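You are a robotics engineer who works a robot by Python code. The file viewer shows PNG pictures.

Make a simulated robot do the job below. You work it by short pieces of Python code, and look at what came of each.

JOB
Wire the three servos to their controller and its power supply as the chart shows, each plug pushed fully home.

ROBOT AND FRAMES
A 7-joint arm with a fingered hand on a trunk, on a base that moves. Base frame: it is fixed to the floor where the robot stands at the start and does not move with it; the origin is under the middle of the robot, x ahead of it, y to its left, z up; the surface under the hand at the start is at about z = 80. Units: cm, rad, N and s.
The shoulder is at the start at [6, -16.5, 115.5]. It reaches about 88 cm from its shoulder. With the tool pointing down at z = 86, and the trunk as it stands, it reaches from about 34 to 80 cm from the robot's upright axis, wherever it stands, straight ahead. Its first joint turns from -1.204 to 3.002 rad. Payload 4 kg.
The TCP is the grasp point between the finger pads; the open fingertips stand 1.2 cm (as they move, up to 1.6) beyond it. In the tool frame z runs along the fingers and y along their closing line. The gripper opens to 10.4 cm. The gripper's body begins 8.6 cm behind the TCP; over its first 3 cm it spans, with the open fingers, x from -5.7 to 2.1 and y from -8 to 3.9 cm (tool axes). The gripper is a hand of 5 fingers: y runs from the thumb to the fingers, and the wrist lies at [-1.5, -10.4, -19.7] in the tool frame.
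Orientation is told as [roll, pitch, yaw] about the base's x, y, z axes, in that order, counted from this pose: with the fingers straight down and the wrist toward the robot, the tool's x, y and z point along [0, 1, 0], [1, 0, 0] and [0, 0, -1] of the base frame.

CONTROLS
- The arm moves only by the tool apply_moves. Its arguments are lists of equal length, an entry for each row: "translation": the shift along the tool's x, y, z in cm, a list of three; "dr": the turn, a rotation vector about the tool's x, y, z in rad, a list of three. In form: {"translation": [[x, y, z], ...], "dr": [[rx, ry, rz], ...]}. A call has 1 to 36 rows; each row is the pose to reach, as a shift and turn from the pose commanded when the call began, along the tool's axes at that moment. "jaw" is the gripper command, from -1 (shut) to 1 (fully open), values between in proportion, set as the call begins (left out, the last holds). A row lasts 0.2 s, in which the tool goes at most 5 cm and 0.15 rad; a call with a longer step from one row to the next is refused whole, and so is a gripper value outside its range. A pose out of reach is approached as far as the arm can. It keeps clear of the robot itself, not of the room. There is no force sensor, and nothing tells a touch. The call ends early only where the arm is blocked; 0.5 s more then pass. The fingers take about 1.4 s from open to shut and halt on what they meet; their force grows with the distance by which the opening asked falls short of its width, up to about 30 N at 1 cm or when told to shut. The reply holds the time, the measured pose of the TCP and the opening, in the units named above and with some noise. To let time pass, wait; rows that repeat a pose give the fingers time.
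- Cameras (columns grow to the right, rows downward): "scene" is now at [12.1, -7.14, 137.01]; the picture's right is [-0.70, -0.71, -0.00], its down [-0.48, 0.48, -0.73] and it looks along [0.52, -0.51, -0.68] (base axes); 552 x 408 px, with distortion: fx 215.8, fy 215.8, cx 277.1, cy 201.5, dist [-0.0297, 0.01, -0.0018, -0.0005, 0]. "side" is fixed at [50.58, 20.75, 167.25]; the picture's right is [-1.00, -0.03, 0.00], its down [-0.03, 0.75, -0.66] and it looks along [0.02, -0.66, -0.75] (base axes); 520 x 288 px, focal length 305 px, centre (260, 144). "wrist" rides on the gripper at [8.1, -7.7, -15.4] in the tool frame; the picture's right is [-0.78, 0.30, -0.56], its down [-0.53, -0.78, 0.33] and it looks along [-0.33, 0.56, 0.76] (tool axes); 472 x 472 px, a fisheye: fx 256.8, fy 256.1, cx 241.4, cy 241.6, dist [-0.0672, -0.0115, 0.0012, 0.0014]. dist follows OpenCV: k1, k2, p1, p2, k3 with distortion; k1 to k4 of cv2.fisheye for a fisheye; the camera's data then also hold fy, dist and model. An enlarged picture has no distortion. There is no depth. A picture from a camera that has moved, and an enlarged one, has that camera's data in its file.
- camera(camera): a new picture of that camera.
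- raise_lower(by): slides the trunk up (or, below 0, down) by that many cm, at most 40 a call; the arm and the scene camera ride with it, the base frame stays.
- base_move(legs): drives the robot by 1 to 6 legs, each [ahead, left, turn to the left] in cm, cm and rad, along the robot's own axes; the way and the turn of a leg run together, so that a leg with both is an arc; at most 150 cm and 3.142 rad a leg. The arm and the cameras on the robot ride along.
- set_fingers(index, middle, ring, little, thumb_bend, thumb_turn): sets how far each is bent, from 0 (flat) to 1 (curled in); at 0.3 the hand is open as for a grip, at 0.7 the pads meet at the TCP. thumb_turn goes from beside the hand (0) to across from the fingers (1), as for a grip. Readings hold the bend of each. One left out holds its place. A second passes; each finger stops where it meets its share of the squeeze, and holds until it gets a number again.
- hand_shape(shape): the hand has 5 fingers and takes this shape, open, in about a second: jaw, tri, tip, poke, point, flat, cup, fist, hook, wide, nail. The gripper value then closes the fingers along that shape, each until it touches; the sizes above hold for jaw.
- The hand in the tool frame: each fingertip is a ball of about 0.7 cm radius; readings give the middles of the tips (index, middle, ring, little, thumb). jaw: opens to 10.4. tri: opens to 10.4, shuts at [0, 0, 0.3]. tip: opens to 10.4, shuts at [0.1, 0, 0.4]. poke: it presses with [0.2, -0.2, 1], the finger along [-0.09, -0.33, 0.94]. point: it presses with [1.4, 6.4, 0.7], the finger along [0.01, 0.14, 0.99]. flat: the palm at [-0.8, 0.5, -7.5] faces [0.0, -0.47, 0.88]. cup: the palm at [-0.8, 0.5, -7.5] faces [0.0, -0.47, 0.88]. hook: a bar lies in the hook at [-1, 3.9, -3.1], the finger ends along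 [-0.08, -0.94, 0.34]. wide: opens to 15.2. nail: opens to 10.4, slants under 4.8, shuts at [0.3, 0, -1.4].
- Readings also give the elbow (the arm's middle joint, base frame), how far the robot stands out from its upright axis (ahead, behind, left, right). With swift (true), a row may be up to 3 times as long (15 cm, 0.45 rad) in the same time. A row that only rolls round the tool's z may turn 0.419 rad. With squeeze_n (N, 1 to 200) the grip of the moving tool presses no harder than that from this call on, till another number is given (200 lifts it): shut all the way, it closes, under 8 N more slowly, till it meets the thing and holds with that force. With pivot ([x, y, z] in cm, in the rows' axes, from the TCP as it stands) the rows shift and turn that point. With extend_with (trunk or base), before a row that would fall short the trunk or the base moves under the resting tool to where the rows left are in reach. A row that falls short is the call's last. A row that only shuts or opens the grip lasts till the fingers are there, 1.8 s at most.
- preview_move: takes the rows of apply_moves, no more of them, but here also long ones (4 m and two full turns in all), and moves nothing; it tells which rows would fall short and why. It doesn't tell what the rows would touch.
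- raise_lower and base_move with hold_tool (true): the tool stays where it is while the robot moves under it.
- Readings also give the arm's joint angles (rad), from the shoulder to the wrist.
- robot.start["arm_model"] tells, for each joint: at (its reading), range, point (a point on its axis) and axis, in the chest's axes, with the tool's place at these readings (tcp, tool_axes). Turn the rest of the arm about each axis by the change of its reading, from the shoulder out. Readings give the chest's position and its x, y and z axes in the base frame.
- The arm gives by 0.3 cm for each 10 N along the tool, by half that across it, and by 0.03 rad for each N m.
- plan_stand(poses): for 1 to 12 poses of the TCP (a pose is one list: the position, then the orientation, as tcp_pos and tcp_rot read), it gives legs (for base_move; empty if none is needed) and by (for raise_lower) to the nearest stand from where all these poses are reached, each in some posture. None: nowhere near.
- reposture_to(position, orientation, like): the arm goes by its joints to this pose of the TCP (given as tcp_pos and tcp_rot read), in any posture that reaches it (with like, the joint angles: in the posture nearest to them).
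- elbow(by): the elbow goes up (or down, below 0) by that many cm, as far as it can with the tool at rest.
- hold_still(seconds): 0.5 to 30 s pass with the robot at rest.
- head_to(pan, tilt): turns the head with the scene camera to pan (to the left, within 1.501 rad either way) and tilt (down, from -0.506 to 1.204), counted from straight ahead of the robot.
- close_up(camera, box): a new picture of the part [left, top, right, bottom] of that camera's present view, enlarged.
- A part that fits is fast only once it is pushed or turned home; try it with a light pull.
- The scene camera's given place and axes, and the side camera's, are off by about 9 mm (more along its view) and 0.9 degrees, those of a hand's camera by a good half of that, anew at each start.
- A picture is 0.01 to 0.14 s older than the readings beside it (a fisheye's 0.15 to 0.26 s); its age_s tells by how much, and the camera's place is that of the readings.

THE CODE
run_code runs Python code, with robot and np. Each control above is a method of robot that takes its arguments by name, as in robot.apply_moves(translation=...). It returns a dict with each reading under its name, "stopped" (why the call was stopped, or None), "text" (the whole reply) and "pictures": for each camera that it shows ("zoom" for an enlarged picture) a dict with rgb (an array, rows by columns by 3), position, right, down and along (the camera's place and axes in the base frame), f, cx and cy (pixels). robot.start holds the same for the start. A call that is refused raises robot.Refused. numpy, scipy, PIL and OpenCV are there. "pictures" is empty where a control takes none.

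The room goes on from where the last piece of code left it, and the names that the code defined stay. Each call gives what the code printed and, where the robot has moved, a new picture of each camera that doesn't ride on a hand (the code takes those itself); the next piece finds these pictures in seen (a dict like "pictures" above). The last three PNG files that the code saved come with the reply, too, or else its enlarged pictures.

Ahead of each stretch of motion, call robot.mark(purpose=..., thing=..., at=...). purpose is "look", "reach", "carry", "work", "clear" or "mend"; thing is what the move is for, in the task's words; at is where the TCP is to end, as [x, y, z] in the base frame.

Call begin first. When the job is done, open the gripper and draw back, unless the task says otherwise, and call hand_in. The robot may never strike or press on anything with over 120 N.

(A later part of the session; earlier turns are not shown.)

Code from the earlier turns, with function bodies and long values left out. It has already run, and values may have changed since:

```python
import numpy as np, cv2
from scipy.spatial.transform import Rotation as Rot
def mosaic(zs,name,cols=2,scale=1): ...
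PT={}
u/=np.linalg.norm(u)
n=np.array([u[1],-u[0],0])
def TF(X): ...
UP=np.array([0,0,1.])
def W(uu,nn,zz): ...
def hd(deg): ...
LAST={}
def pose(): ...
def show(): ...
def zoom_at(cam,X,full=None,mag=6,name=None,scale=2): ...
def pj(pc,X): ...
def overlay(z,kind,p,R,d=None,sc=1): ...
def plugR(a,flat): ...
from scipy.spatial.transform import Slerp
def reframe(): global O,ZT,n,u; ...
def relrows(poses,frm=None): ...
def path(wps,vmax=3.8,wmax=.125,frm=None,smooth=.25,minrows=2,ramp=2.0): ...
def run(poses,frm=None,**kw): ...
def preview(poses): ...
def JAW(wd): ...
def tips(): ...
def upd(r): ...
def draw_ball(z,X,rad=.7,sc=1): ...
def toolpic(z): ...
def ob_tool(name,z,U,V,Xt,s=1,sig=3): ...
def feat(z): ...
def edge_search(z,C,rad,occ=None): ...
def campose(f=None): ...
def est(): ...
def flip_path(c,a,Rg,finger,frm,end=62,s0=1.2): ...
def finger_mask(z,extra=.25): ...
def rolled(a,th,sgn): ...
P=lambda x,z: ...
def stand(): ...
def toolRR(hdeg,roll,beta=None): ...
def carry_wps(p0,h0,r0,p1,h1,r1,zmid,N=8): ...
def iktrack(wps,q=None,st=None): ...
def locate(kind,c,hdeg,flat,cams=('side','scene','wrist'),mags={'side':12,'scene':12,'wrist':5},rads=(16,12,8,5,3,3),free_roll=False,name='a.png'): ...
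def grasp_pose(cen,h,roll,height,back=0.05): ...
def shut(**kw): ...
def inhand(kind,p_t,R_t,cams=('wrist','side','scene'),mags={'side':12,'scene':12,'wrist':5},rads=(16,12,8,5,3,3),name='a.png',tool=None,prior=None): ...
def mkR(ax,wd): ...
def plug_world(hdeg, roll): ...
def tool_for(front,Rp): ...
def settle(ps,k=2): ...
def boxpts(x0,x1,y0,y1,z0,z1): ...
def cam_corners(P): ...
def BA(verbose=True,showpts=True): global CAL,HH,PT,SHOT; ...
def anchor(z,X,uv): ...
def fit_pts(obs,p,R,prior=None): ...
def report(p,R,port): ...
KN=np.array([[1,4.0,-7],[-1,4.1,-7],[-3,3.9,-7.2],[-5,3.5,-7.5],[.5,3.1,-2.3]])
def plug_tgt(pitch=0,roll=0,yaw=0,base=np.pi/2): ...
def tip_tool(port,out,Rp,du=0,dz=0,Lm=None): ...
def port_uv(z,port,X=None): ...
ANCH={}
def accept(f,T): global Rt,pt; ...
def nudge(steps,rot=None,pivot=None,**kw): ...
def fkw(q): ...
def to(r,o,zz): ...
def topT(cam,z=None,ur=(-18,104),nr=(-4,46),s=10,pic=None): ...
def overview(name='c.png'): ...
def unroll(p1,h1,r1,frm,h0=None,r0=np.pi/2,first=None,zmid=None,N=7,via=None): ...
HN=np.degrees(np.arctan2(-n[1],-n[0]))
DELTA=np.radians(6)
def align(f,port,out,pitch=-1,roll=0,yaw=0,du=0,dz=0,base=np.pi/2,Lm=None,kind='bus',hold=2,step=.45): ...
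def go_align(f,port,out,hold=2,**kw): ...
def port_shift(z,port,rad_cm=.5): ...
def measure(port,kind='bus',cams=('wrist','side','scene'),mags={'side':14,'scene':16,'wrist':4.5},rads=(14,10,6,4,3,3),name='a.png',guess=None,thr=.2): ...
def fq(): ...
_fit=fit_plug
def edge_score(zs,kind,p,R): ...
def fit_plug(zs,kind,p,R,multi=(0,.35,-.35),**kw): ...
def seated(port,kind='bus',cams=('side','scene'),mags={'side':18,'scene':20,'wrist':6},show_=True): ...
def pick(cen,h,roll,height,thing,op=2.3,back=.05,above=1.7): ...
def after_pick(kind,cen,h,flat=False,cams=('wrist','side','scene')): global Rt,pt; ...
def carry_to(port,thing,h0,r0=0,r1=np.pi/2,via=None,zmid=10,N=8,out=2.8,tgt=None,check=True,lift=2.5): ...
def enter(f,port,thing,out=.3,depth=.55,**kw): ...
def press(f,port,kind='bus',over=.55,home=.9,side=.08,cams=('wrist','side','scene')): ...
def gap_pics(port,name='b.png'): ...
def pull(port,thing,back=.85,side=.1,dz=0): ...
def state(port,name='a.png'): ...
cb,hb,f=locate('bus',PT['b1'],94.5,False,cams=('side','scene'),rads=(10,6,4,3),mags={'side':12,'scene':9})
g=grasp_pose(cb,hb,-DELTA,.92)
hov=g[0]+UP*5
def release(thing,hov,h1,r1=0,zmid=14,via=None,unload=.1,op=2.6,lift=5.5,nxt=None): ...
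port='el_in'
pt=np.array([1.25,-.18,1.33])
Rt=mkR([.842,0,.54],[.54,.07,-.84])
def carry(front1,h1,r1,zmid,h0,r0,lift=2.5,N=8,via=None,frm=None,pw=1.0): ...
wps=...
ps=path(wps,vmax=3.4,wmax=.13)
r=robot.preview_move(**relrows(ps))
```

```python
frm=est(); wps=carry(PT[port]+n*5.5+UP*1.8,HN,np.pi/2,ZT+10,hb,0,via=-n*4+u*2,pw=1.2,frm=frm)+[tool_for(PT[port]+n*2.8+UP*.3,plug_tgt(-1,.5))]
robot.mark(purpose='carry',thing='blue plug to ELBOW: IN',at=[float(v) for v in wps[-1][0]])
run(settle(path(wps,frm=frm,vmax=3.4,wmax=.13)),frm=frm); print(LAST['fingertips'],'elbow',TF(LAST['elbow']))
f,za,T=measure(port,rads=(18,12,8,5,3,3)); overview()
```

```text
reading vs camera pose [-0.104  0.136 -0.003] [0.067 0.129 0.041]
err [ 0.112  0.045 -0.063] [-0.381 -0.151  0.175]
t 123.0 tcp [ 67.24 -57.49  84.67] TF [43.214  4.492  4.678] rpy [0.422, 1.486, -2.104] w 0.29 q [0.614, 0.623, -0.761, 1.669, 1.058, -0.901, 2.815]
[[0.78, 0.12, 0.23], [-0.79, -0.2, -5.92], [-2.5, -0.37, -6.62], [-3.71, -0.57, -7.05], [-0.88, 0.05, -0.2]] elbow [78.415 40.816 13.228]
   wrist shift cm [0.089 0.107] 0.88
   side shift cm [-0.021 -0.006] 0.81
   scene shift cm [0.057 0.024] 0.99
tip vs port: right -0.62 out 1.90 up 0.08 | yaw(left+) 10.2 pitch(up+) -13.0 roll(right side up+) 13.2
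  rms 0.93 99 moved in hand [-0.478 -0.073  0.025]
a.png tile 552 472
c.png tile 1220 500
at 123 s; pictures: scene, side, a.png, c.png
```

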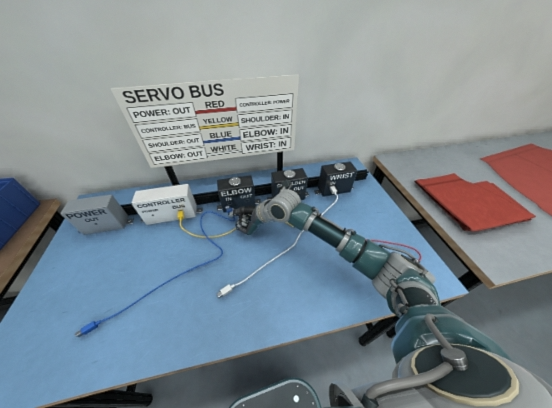

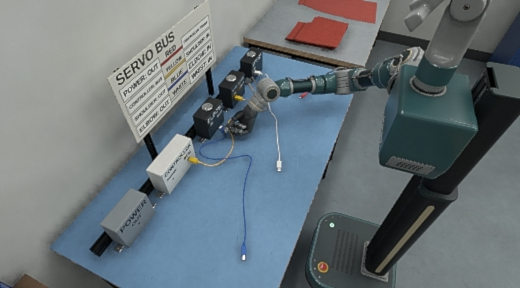

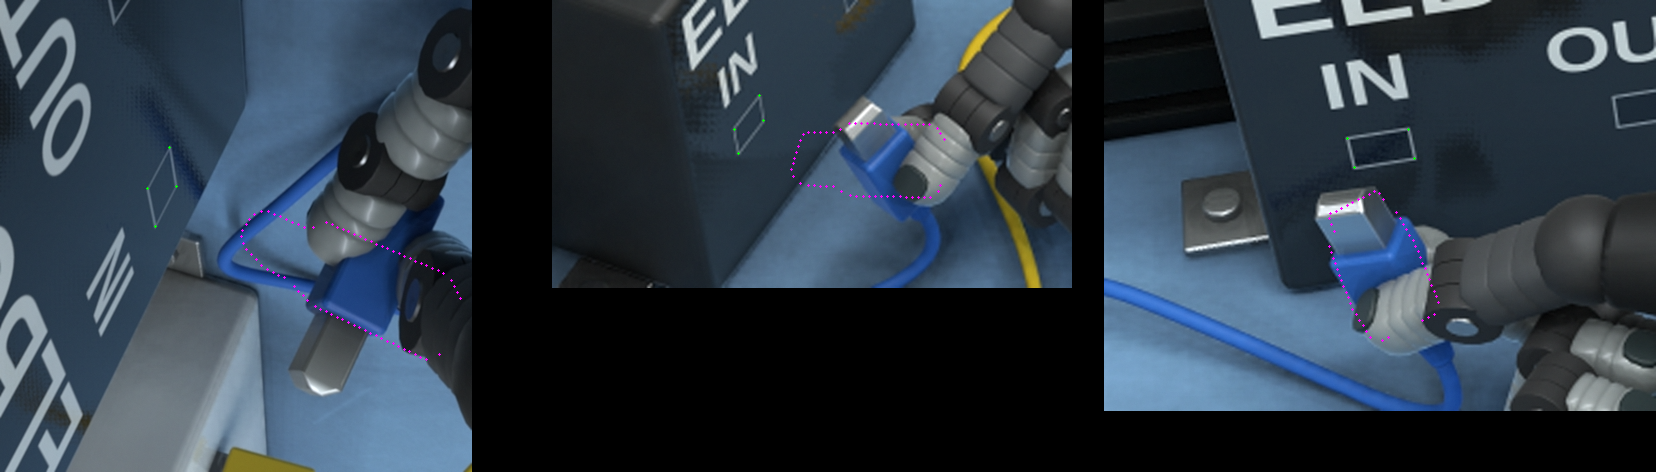

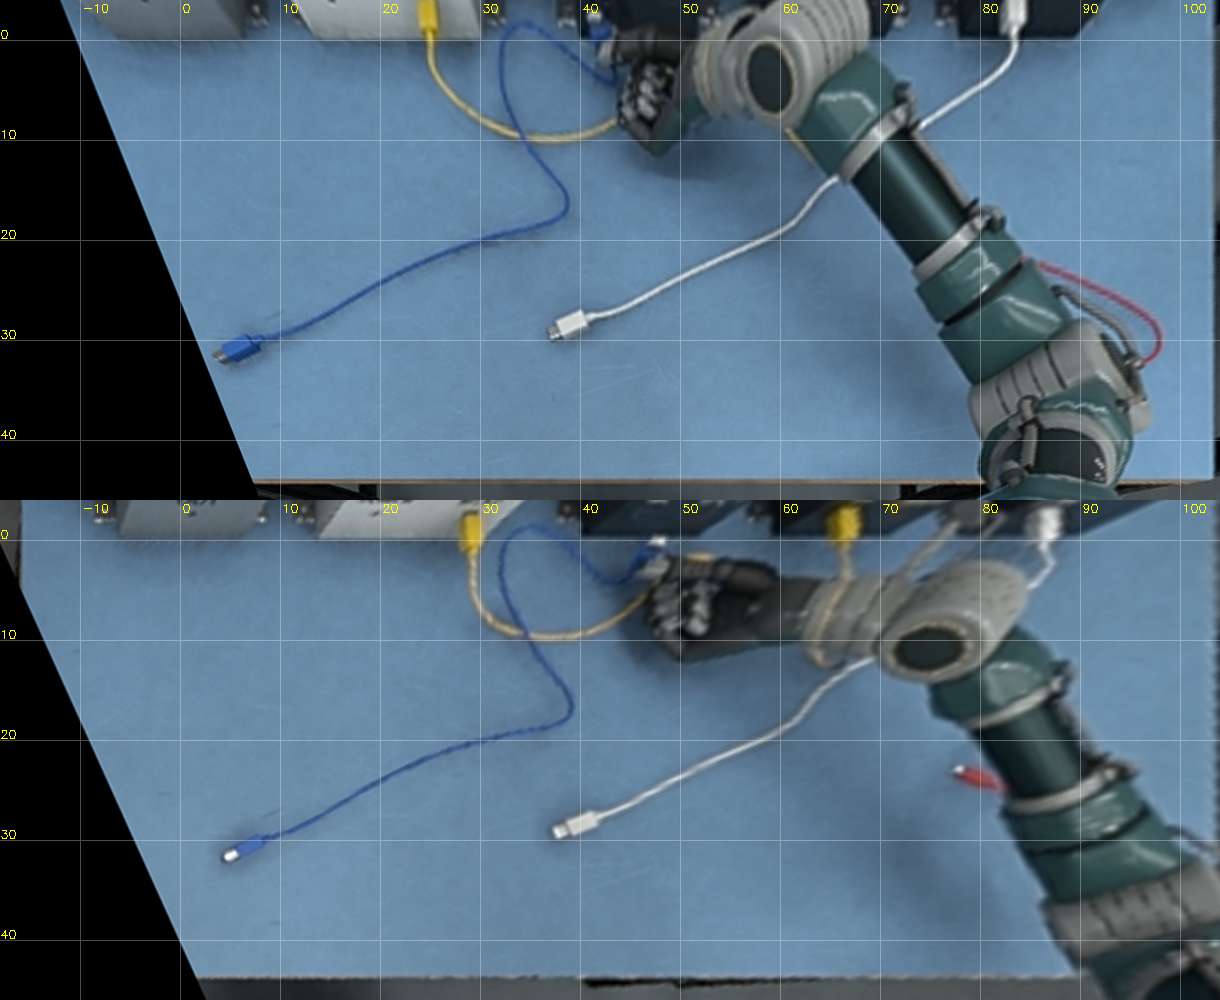

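```python
p,R=pose(); fr0=p+R@pt; pin=p+R@np.array([0,.08,.05])
Rp=Rot.from_rotvec(u*np.radians(75)).as_matrix()@plug_tgt()
zs=[finger_mask(zoom_at(cm,pin+UP*.7,mag=m_),0) for cm,m_ in (('wrist',4),('side',14),('scene',16))]
for z in zs: z['cx']+=ANCH[z['cam'],port][0]*z['f']/np.dot(pin-z['position'],z['along']); z['cy']+=ANCH[z['cam'],port][1]*z['f']/np.dot(pin-z['position'],z['along']); z['mask']=None
mosaic(zs,'b.png',3)
best=None
for ang in (60,75,90):
  for yw in (0,20,35):
    Rp=Rot.from_rotvec(UP*np.radians(yw)).as_matrix()@Rot.from_rotvec(u*np.radians(ang)).as_matrix()@plug_tgt()
    f=_fit(zs,'bus',pin+Rp[:,0]*1.6,Rp,rads=(24,16,10,6,4,3)); s=edge_score(zs,'bus',f['p'],f['R'])
    if best is None or s>best[0]: best=(s,f)
f=best[1]; print(best[0],R.T@(f['p']-p),(R.T@f['R']).T); print('tips in plug',(tips()[[0,4]]-f['p'])@f['R'])
mosaic([overlay(z,'bus',f['p'],f['R']) for z in zs],'a.png',3)
```

```text
b.png tile 552 472
11.340208 [ 0.009 -1.273  0.691] [[-0.011 -0.963  0.268]
 [ 0.571 -0.226 -0.789]
 [ 0.821  0.144  0.553]]
tips in plug [[-1.475  0.489  0.578]
 [-1.503 -0.104 -1.032]]
a.png tile 552 472
at 123 s; pictures: b.png, a.png
```

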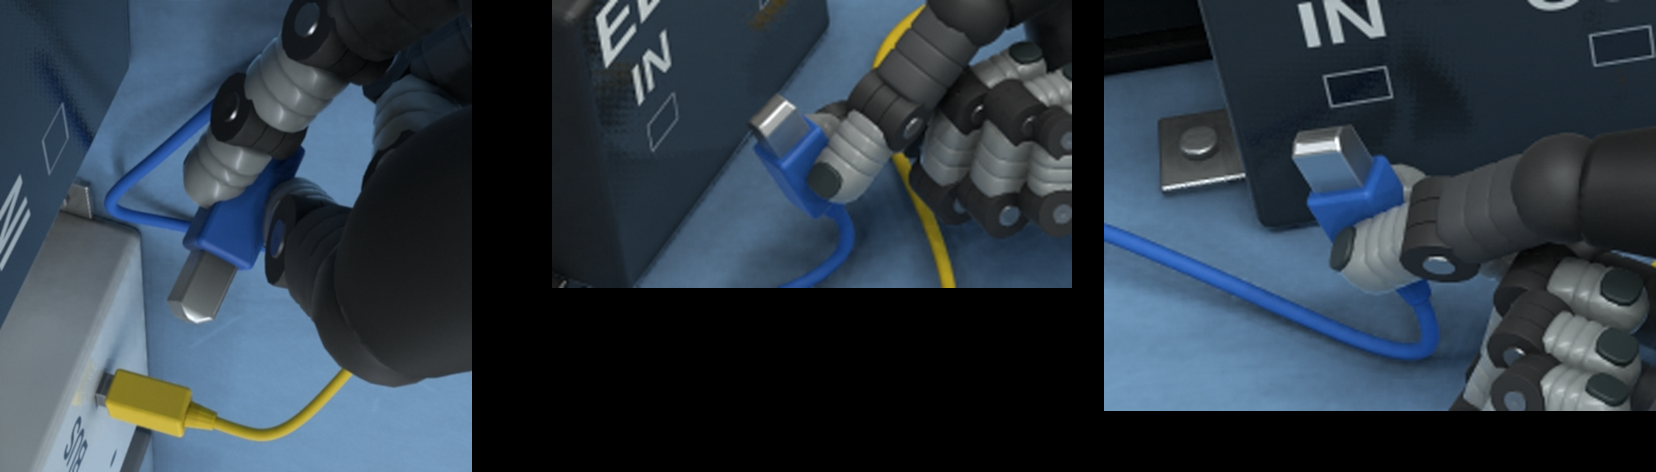

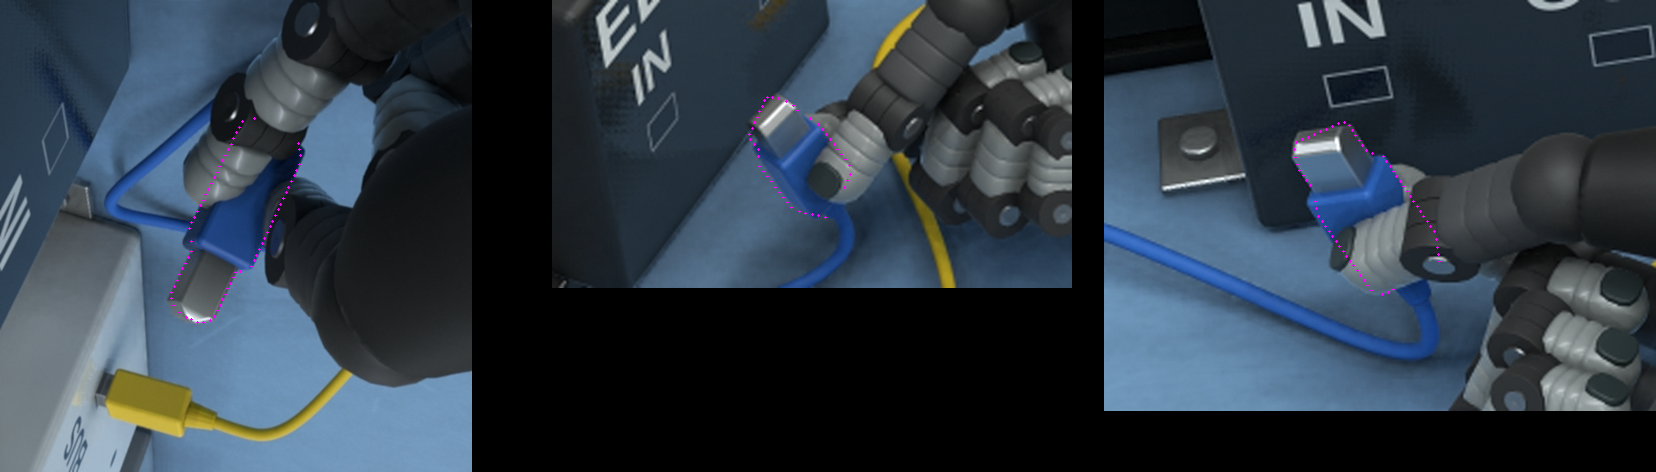

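```python
accept(f,pose()); Rtd=plugR(hd(95),False)@Rt.T
print('tool heading',np.degrees(np.arctan2(Rtd[1,0],Rtd[0,0])))
cset=W(46.5,16.5,.98); Tset=(cset+hd(95)*1.39-Rtd@pt,Rtd); frm=est(); p,R=frm
sl=Slerp([0,1],Rot.from_matrix([R,Rtd])); wps=[]
for t in np.linspace(0,1,7)[1:]:
    q=p*(1-t)+(Tset[0]+UP*2.5)*t+UP*3.0*np.sin(np.pi*t); wps.append((q,sl(min(1,t*1.1)).as_matrix()))
wps+=[(Tset[0]+UP*.4,Rtd)]
iktrack(wps); print([(a+KN@b.T)[:,2].min().round(1)-80 for a,b in wps]); ps=path(wps,frm=frm,vmax=2.2,wmax=.13)+[Tset]; r=robot.preview_move(**relrows(ps)); print(r['text'])
assert 'every row is in reach' in r['text']
robot.mark(purpose='mend',thing='blue plug that swung in the pinch',at=[float(v) for v in Tset[0]])
run(ps,frm=frm); print(LAST['fingertips'],tips()[[0,4],2]-ZT)
z1=zoom_at('side',cset,mag=10); z2=zoom_at('scene',cset,mag=10); mosaic([z1,z2],'a.png',2,1.3)
```

```text
tool heading 4.208073680299722
reading vs camera pose [-0.058  0.06   0.147] [-0.08  -0.024  0.034]
[44.  7.  6.] [ 0.67  0.68 -0.82  1.78  0.94 -1.04  2.81] 0.0 elbow [80. 40. 15.]
[44.  9.  7.] [ 0.74  0.71 -0.89  1.88  0.83 -1.2   2.78] 0.0 elbow [81. 39. 17.]
[45. 11.  7.] [ 0.8   0.72 -0.98  1.97  0.71 -1.34  2.74] 0.0 elbow [81. 38. 18.]
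[45. 13.  7.] [ 0.84  0.71 -1.08  2.05  0.58 -1.48  2.67] 0.0 elbow [80. 37. 19.]
[46. 15.  5.] [ 0.87  0.7  -1.21  2.11  0.42 -1.6   2.6 ] 0.0 elbow [80. 37. 19.]
[47. 17.  4.] [ 0.85  0.7  -1.29  2.15  0.31 -1.65  2.59] 0.0 elbow [80. 37. 18.]
[47. 17.  2.] [ 0.82  0.7  -1.31  2.12  0.27 -1.61  2.6 ] 0.0 elbow [80. 38. 18.]
[np.float64(3.299999999999997), np.float64(5.0), np.float64(6.200000000000003), np.float64(6.799999999999997), np.float64(6.400000000000006), np.float64(5.099999999999994), np.float64(3.0)]
every row is in reach
fingertips at the last pose, as now bent (base frame): [[55.4, -56.0, 81.7], [50.8, -57.7, 85.7], [49.0, -57.9, 85.3], [47.8, -57.9, 85.0], [53.8, -56.1, 81.1]]
err [ 0.041 -0.107  0.436] [ 0.226  0.247 -0.292]
t 126.5 tcp [ 54.72 -56.13  81.66] TF [46.698 16.595  1.668] rpy [0.623, 0.233, -1.341] w 0.29 q [0.82, 0.689, -1.312, 2.119, 0.267, -1.616, 2.601]
[[0.78, 0.12, 0.23], [-0.79, -0.2, -5.92], [-2.5, -0.37, -6.62], [-3.71, -0.57, -7.05], [-0.88, 0.05, -0.2]] [1.901 1.315]
a.png tile 552 411
at 126 s; pictures: scene, side, a.png
```

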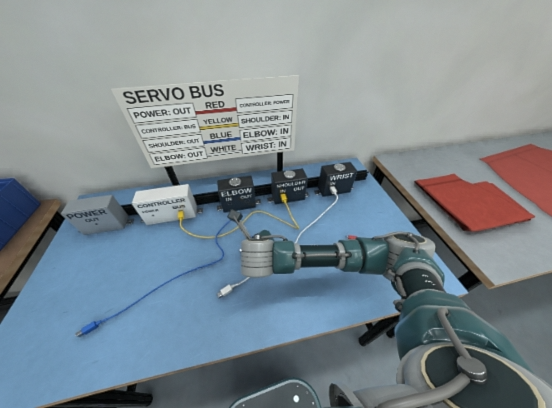

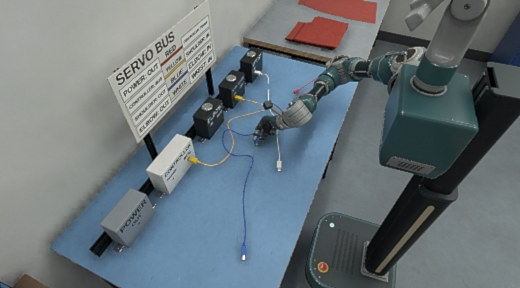

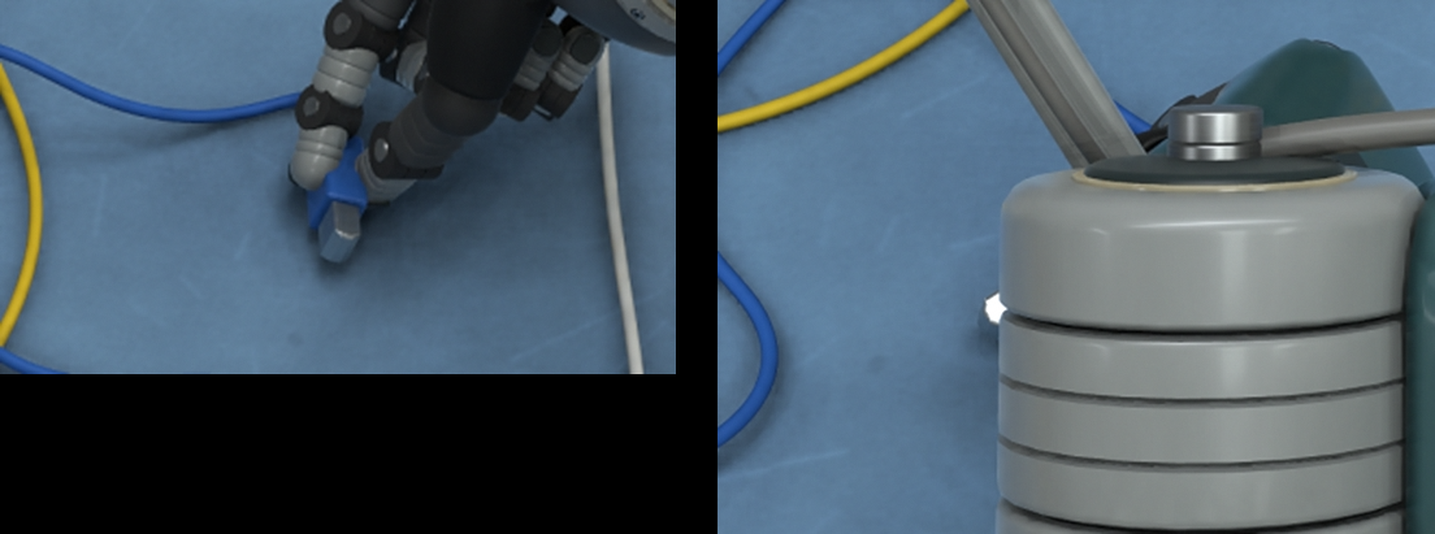

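```python
import inspect
X=W(46.5,16.5,1.0)
zw=zoom_at('wrist',X,mag=3); z1=zoom_at('side',X,mag=8); z2=zoom_at('scene',X,mag=6); mosaic([zw,z1,z2],'a.png',3)
print(pose(), campose(), LAST['opening'] if 'opening' in LAST else LAST.keys())
overview()
```

```text
a.png tile 552 472
(array([ 54.72, -56.13,  81.66]), array([[ 0.821,  0.222,  0.525],
       [ 0.054, -0.947,  0.315],
       [ 0.568, -0.231, -0.79 ]])) (array([ 54.706, -55.896,  81.446]), array([[ 0.821,  0.222,  0.526],
       [ 0.053, -0.947,  0.317],
       [ 0.569, -0.232, -0.789]])) dict_keys(['stopped', 'taken', 't', 'tcp_pos', 'tcp_rot', 'gripper_width', 'joint angles', 'fingertips', 'shape', 'bend', 'elbow', "joints allow a turn about the tool's z of", 'trunk travel left (down, up)', 'robot x, y, heading', 'stands out', 'chest position', 'chest axes', 'head pan, tilt'])
c.png tile 1220 500
at 126 s; pictures: a.png, c.png
```

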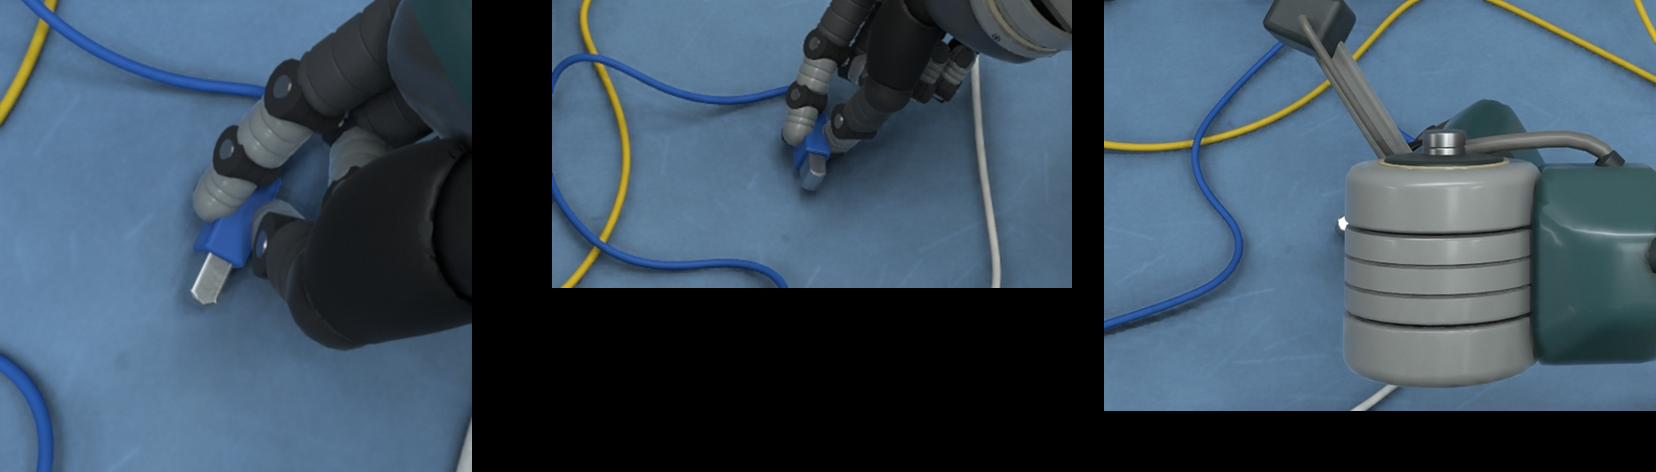

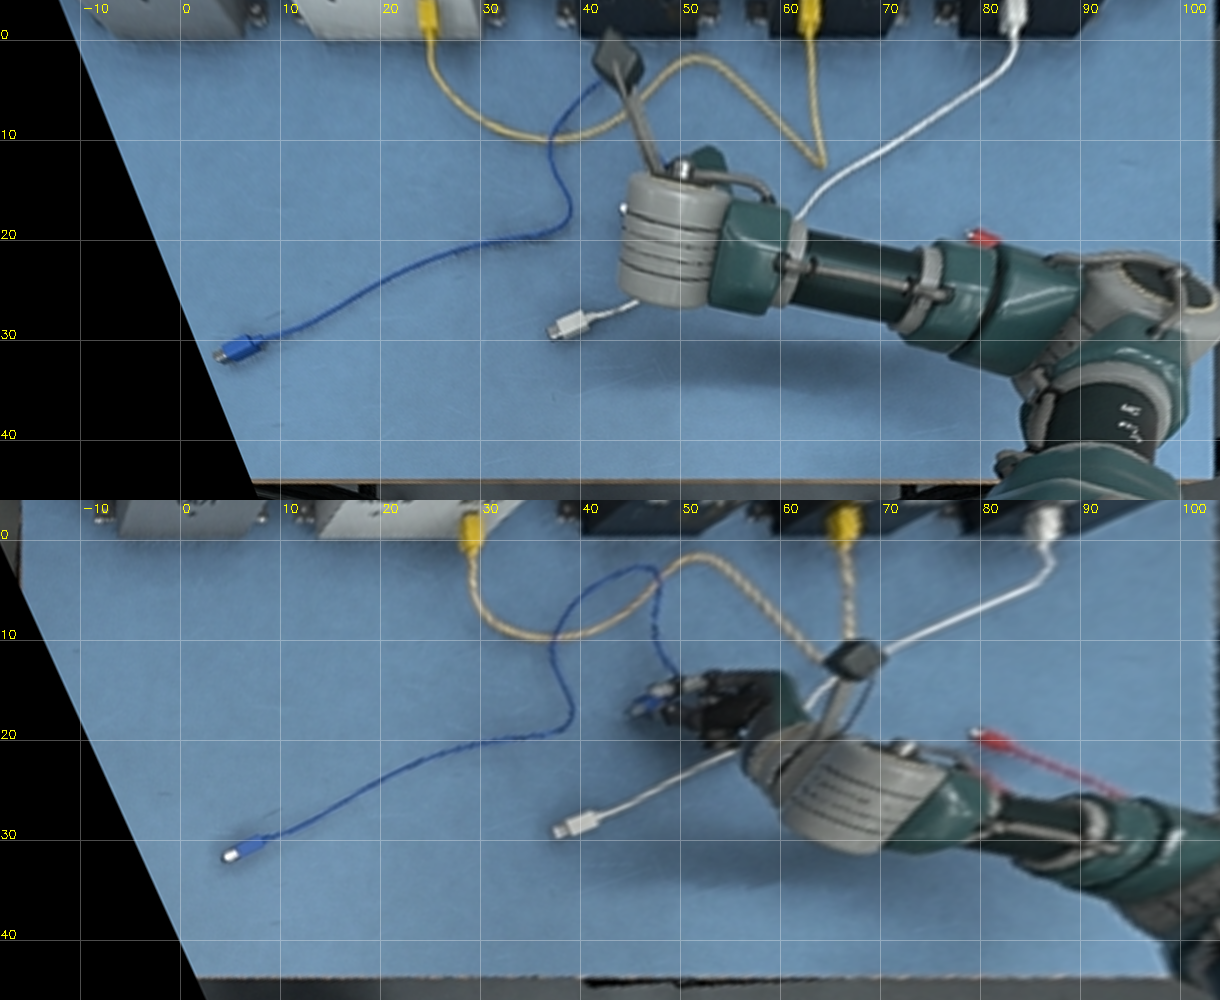

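```python
p,R=pose()
robot.mark(purpose='mend',thing='blue plug',at=[float(v) for v in p-UP*.1])
r=upd(robot.apply_moves(translation=[list(R.T@(-UP*.1))]*3,dr=[[0,0,0]]*3,jaw=JAW(2.4))); show(); print(LAST['fingertips'])
X=W(46.5,16.5,1.0)
zw=zoom_at('wrist',X,mag=3); z1=zoom_at('side',X,mag=8); mosaic([zw,z1],'a.png',2,1.4)
```

```text
t 127.6 tcp [ 54.71 -55.88  81.53] TF [46.47  16.699  1.538] rpy [0.628, 0.234, -1.341] w 2.94 q [0.819, 0.689, -1.312, 2.119, 0.264, -1.611, 2.601]
[[0.0, 1.85, 0.18], [-0.87, -0.31, -4.77], [-2.47, -0.57, -5.65], [-3.66, -0.8, -6.2], [0.09, -2.09, 0.25]]
a.png tile 520 472
at 128 s; pictures: scene, side, a.png
```

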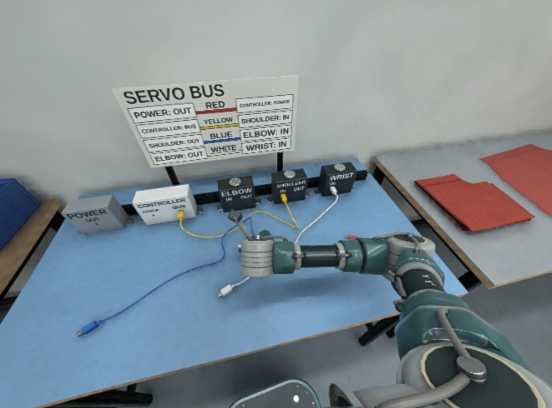

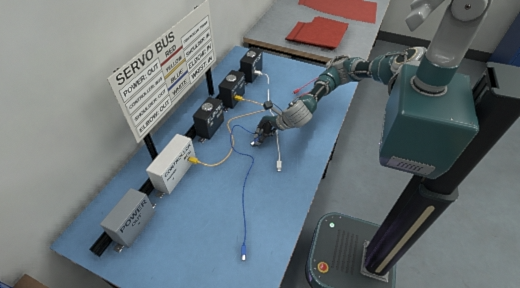

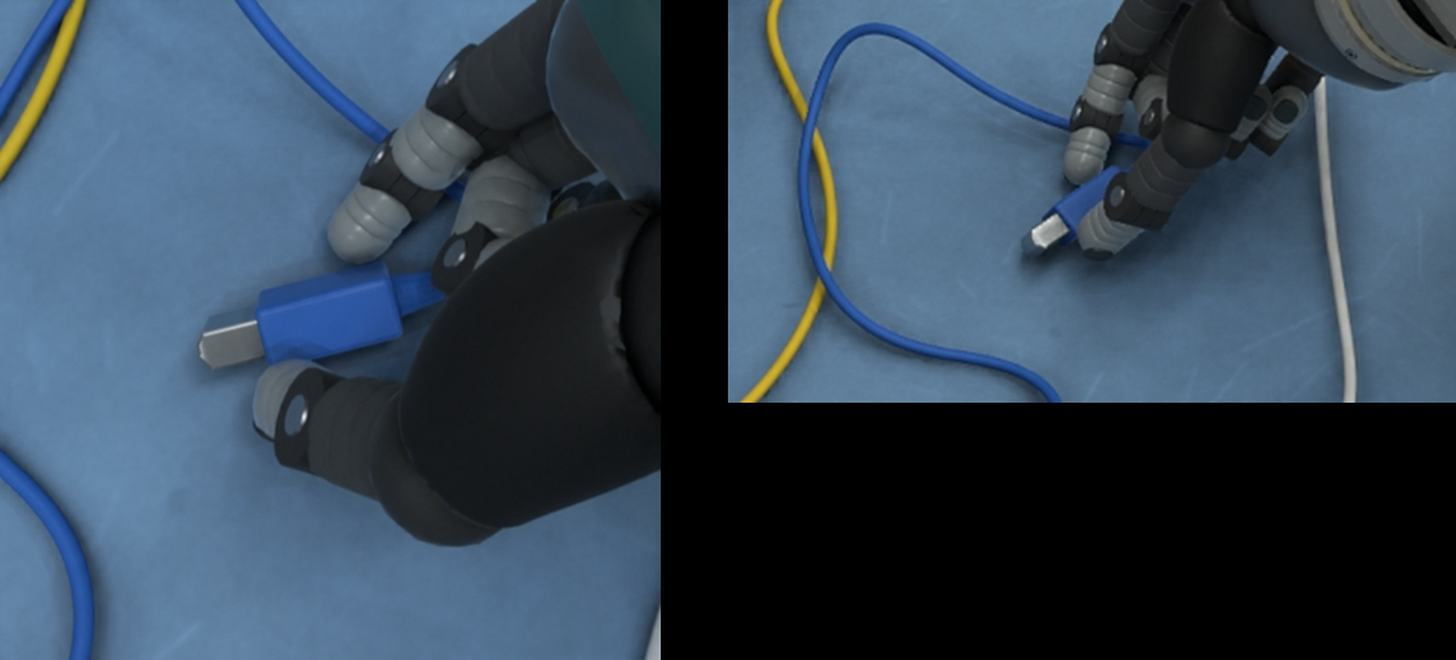

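```python
for h0 in (45,60):
    cen,h,f=locate('bus',W(46.4,16.5,.8),h0,False,cams=('side','wrist'),free_roll=True)
print((tips()[[0,4]]-cen)@f['R'], TF(tips()[0]),TF(tips()[4]))
```

```text
centre [ 54.845 -55.631  80.817] TF [46.189 16.668  0.825] heading 43.0 pitch -1.4 roll 94.7 rms 0.56 102
a.png tile 520 472
centre [ 54.838 -55.608  80.876] TF [46.169 16.683  0.884] heading 44.6 pitch 0.2 roll 95.7 rms 0.69 91
a.png tile 520 472
[[-1.114  0.251  1.648]
 [ 0.988  0.832 -1.635]] [47.848 15.589  0.967] [44.658 17.718  1.877]
at 128 s; pictures: a.png
```

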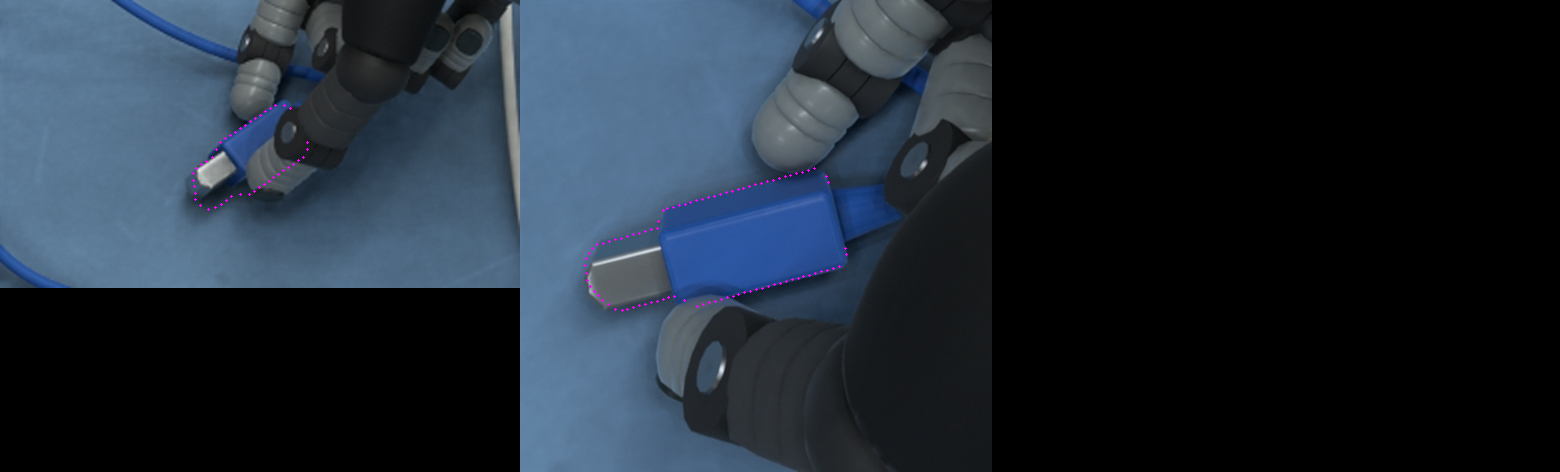

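```python
h=43.8; cen=np.array([54.84,-55.62,80.8])
g=grasp_pose(cen,h,-DELTA,.92,.05); frm=est()
print(TF(g[0]),TF(frm[0]))
ps=path([g],frm=frm,vmax=2,wmax=.13)
for p_,R_ in ps:
    t_=np.array(LAST['fingertips'])[[0,4]]@R_.T+p_; print(np.round(((t_-cen)@plugR(hd(h),False)).ravel(),2))
r=robot.preview_move(**relrows(ps,frm)); print(r['text'])
```

```text
reading vs camera pose [-0.077 -0.032 -0.006] [-0.065 -0.077  0.192]
[46.423 16.773  1.204] [46.499 16.728  1.535]
[-1.07  0.18  1.69  0.88  1.   -1.64]
[-0.93  0.22  1.76  0.74  0.83 -1.75]
[-0.76  0.28  1.83  0.56  0.63 -1.87]
[-0.57  0.33  1.87  0.37  0.42 -1.96]
[-0.38  0.39  1.88  0.17  0.22 -2.02]
[-0.22  0.42  1.87  0.01  0.07 -2.05]
[-0.17  0.44  1.87 -0.05  0.01 -2.05]
every row is in reach
fingertips at the last pose, as now bent (base frame): [[56.0, -57.2, 81.0], [51.8, -57.7, 84.5], [50.3, -58.8, 84.4], [49.3, -59.5, 84.2], [53.4, -54.3, 80.5]]
at 128 s; pictures: scene, side
```

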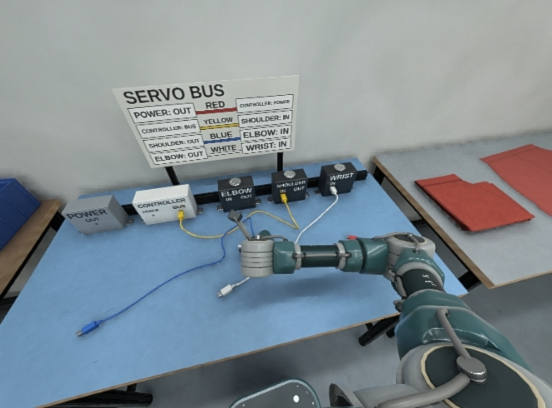

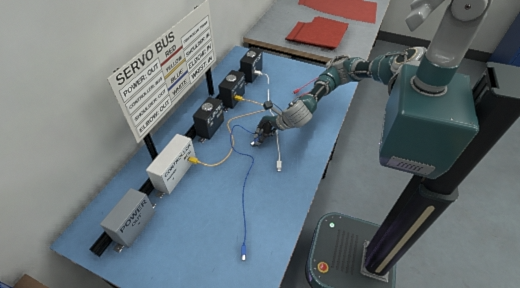

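```python
print('elbow',LAST['elbow'],TF(LAST['elbow']))
r=robot.preview_move(translation=[[0,0,0]],dr=[[0,0,0]]); print(r['text']); print(tips())
for i in range(4): print(campose()[0])
print(LAST)
```

```text
elbow [22.67, -78.89, 97.35] [79.901 37.636 17.358]
every row is in reach
fingertips at the last pose, as now bent (base frame): [[55.2, -57.8, 80.7], [51.3, -57.3, 84.6], [49.5, -57.4, 84.5], [48.3, -57.4, 84.3], [54.4, -53.9, 81.6]]
[[ 55.215 -57.575  80.959]
 [ 51.404 -57.141  84.859]
 [ 49.57  -57.256  84.698]
 [ 48.253 -57.274  84.504]
 [ 54.453 -53.817  81.869]]
[ 54.633 -55.912  81.524]
[ 54.633 -55.912  81.524]
[ 54.633 -55.912  81.524]
[ 54.633 -55.912  81.524]
{'stopped': None, 'taken': '', 't': 127.6, 'tcp_pos': [54.71, -55.88, 81.53], 'tcp_rot': [0.628, 0.234, -1.341], 'gripper_width': 2.94, 'joint angles': [0.819, 0.689, -1.312, 2.119, 0.264, -1.611, 2.601], 'fingertips': [[0.0, 1.85, 0.18], [-0.87, -0.31, -4.77], [-2.47, -0.57, -5.65], [-3.66, -0.8, -6.2], [0.09, -2.09, 0.25]], 'shape': 'tip', 'bend': [0.62, 0.93, 0.96, 0.96, 0.6, 1.0], 'elbow': [22.67, -78.89, 97.35], "joints allow a turn about the tool's z of": [1.047, -1.92], 'trunk travel left (down, up)': [-65.1, 25.9], 'robot x, y, heading': [8.73, -35.96, -0.298], 'stands out': [52.4, 24.0, 24.0, 43.8], 'chest position': [8.52, -36.08, 115.78], 'chest axes': [[0.9541, -0.2996, -0.0015], [0.2996, 0.9541, 0.0018], [0.0009, -0.0022, 1.0]], 'head pan, tilt': [-0.298, 0.799]}
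at 128 s; pictures: scene, side
```

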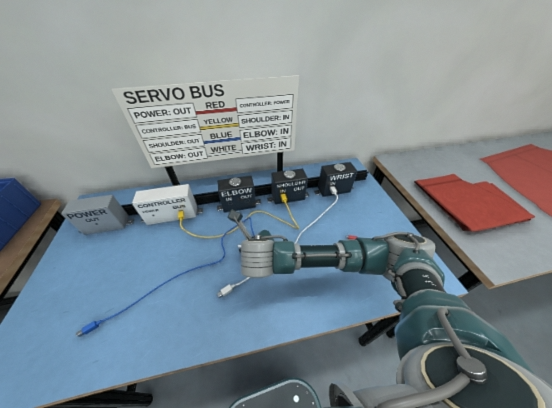

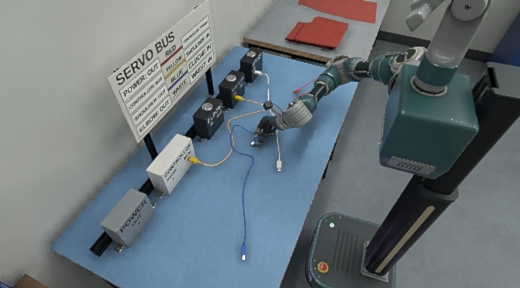

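```python
import re
def cmdpose():
    r=robot.preview_move(translation=[[0,0,0]],dr=[[0,0,0]]); T=np.array(eval(re.search(r'(\[\[.*\]\])',r['text']).group(1))); F=np.array(LAST['fingertips'])
    p,R=pose(); return p+(T-tips()).mean(0),R
frm=cmdpose(); print(frm[0]-pose()[0])
ps=path([g],frm=frm,vmax=2,wmax=.135)
robot.mark(purpose='mend',thing='blue plug',at=[float(v) for v in g[0]])
run(settle(ps,1),frm=frm,jaw=JAW(2.3))
print('tips-centre',(tips()[[0,4]]-cen)@plugR(hd(h),False))
cen2,h2,f=locate('bus',cen,h,False,cams=('side','wrist'),free_roll=True); print((tips()[[0,4]]-cen2)@f['R'])
```

```text
[-0.039 -0.147 -0.238]
err [ 0.001 -0.012  0.274] [0.173 0.128 0.481]
t 129.7 tcp [ 54.66 -55.82  81.47] TF [46.433 16.768  1.478] rpy [0.559, -0.101, -0.798] w 2.35 q [0.92, 0.827, -1.52, 2.161, 0.051, -1.276, 2.208]
tips-centre [[-0.029  0.443  1.89 ]
 [-0.028  0.212 -1.755]]
centre [ 55.213 -55.477  80.976] TF [45.907 16.386  0.984] heading 43.3 pitch -3.0 roll 63.2 rms 0.84 158
a.png tile 520 472
[[-0.396 -0.563  1.663]
 [-0.413  0.871 -1.696]]
at 130 s; pictures: scene, side, a.png
```

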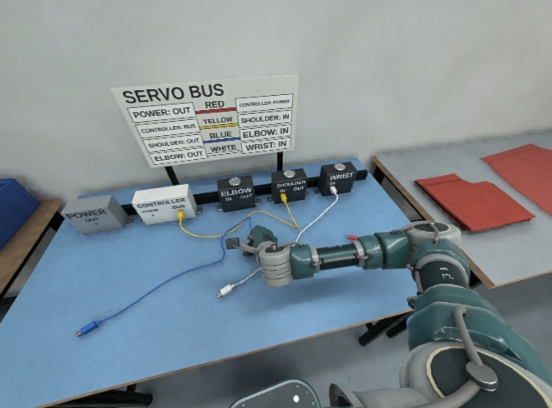

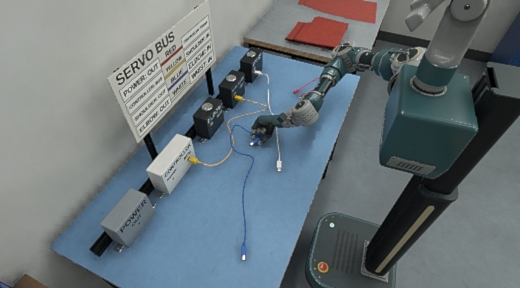

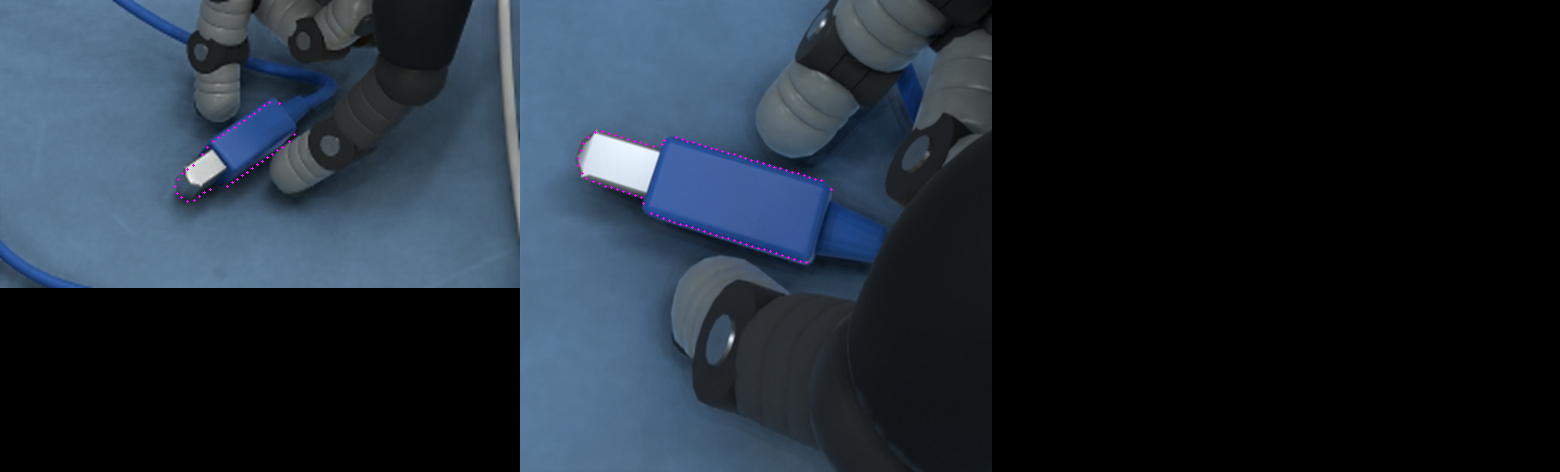

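```python
X=cen2
zw=zoom_at('wrist',X,mag=3.5); z1=zoom_at('side',X,mag=12); z2=zoom_at('scene',X,mag=10); mosaic([zw,z1,z2],'b.png',3,1.1)
for fr_ in (True,False):
    cen3,h3,f3=locate('bus',cen2,h,False,cams=('side','wrist'),free_roll=fr_,name='a.png' if fr_ else 'c.png'); print((tips()[[0,4]]-cen3)@f3['R'])
```

```text
b.png tile 552 472
centre [ 55.217 -55.462  80.988] TF [45.891 16.388  0.996] heading 44.0 pitch -1.9 roll 63.2 rms 0.84 160
a.png tile 520 472
[[-0.425 -0.569  1.664]
 [-0.403  0.866 -1.695]]
centre [ 55.128 -55.331  80.823] TF [45.804 16.52   0.83 ] heading 46.3 pitch -0.0 roll 90.0 rms 0.91 83
c.png tile 520 472
[[-0.519  0.419  1.879]
 [-0.359  0.19  -1.763]]
at 130 s; pictures: b.png, a.png, c.png
```

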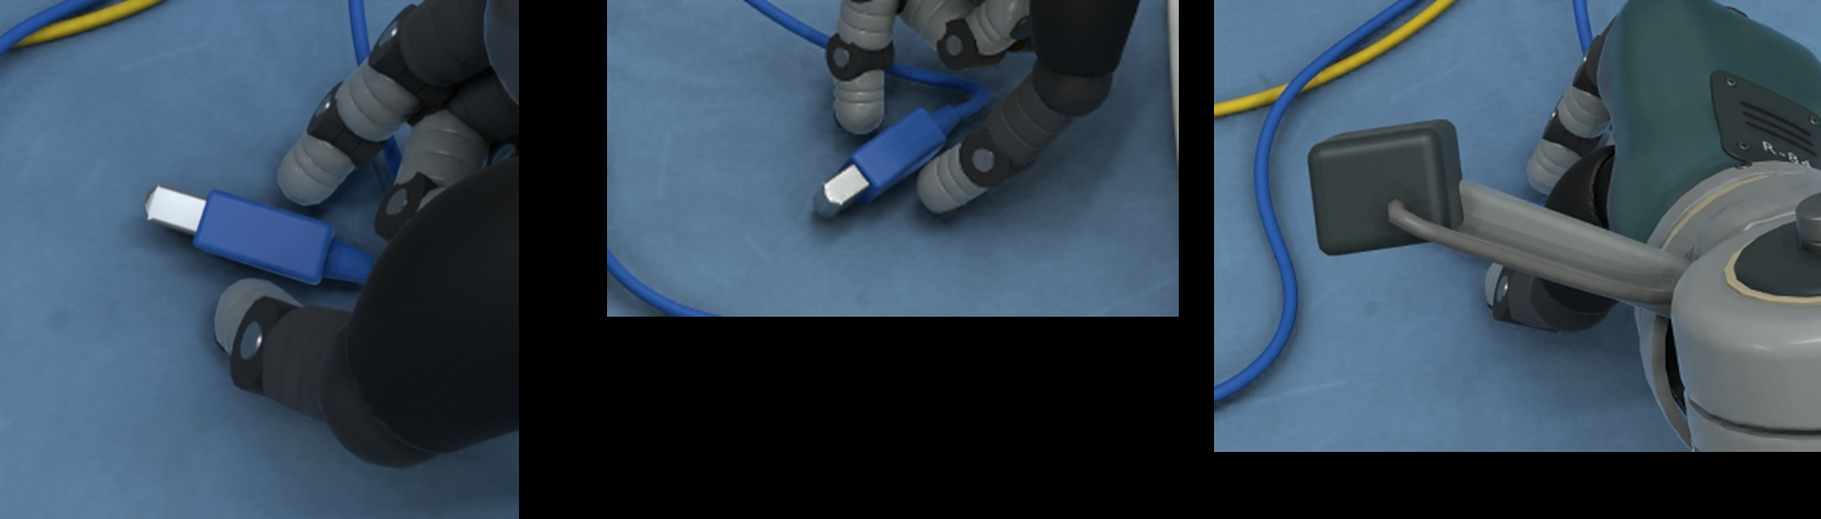

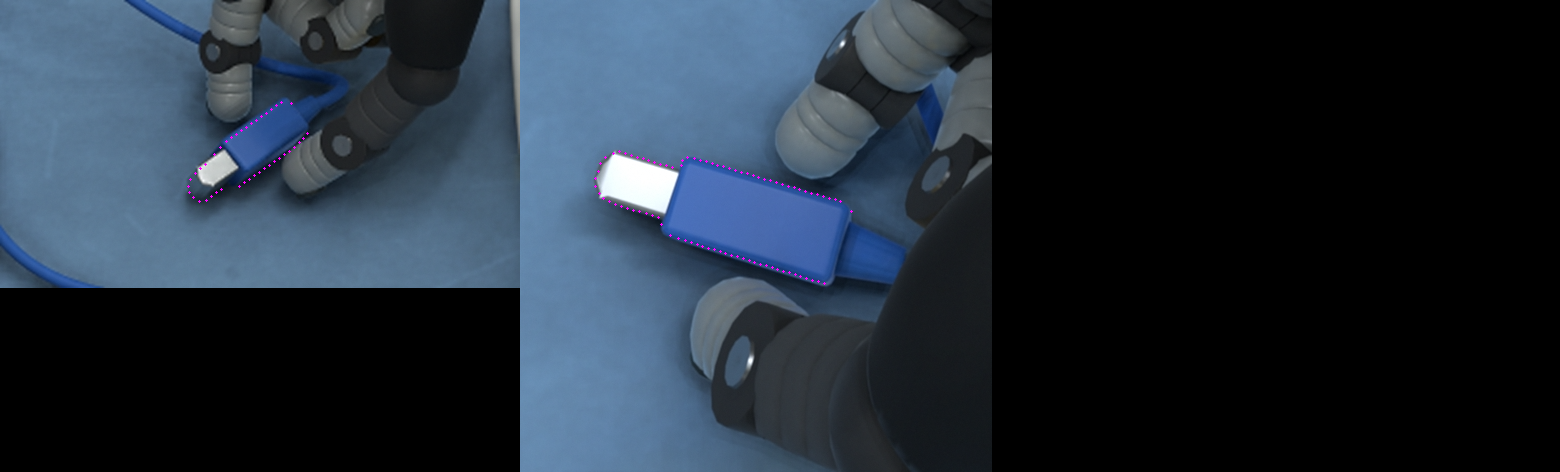

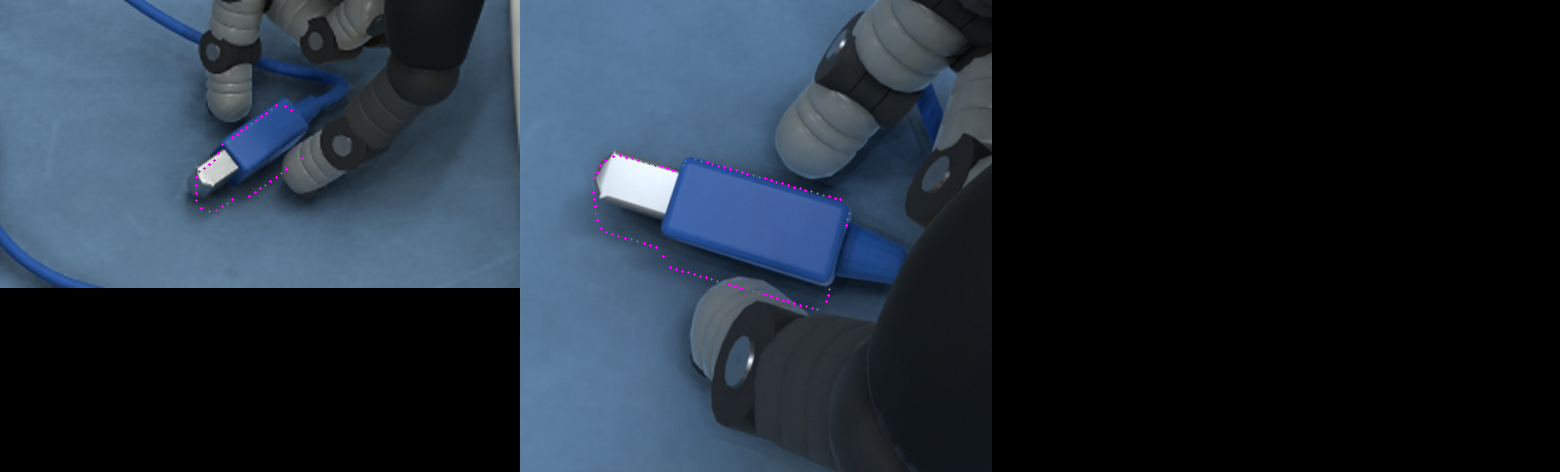

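```python
a_=hd(44); rt=np.cross(a_,UP)
s=a_*.38+rt*.6-UP*.18
robot.mark(purpose='mend',thing='blue plug',at=[float(v) for v in pose()[0]+s])
nudge([s*.5,s,s])
shut(squeeze_n=12)
zw=zoom_at('wrist',cen2,mag=3.5); z1=zoom_at('side',cen2,mag=12); mosaic([zw,z1],'b.png',2,1.2)
```

```text
err [-0.1    0.198  0.2  ] [0.206 0.281 0.224]
t 130.8 tcp [ 55.25 -55.79  81.49] TF [46.182 16.233  1.498] rpy [0.558, -0.095, -0.794] w 2.34 q [0.927, 0.826, -1.511, 2.143, 0.072, -1.26, 2.196]
t 132.3 tcp [ 55.36 -55.97  81.34] TF [46.307 16.063  1.348] rpy [0.553, -0.105, -0.796] w 1.05 q [0.922, 0.819, -1.515, 2.14, 0.056, -1.269, 2.199]
[[0.16, 1.02, 0.28], [-0.75, -0.4, -5.26], [-2.42, -0.7, -6.09], [-3.61, -0.78, -6.62], [0.33, -1.26, 0.28]] [0.68, 0.97, 0.99, 0.99, 0.66, 1.0]
b.png tile 520 472
at 132 s; pictures: scene, side, b.png
```

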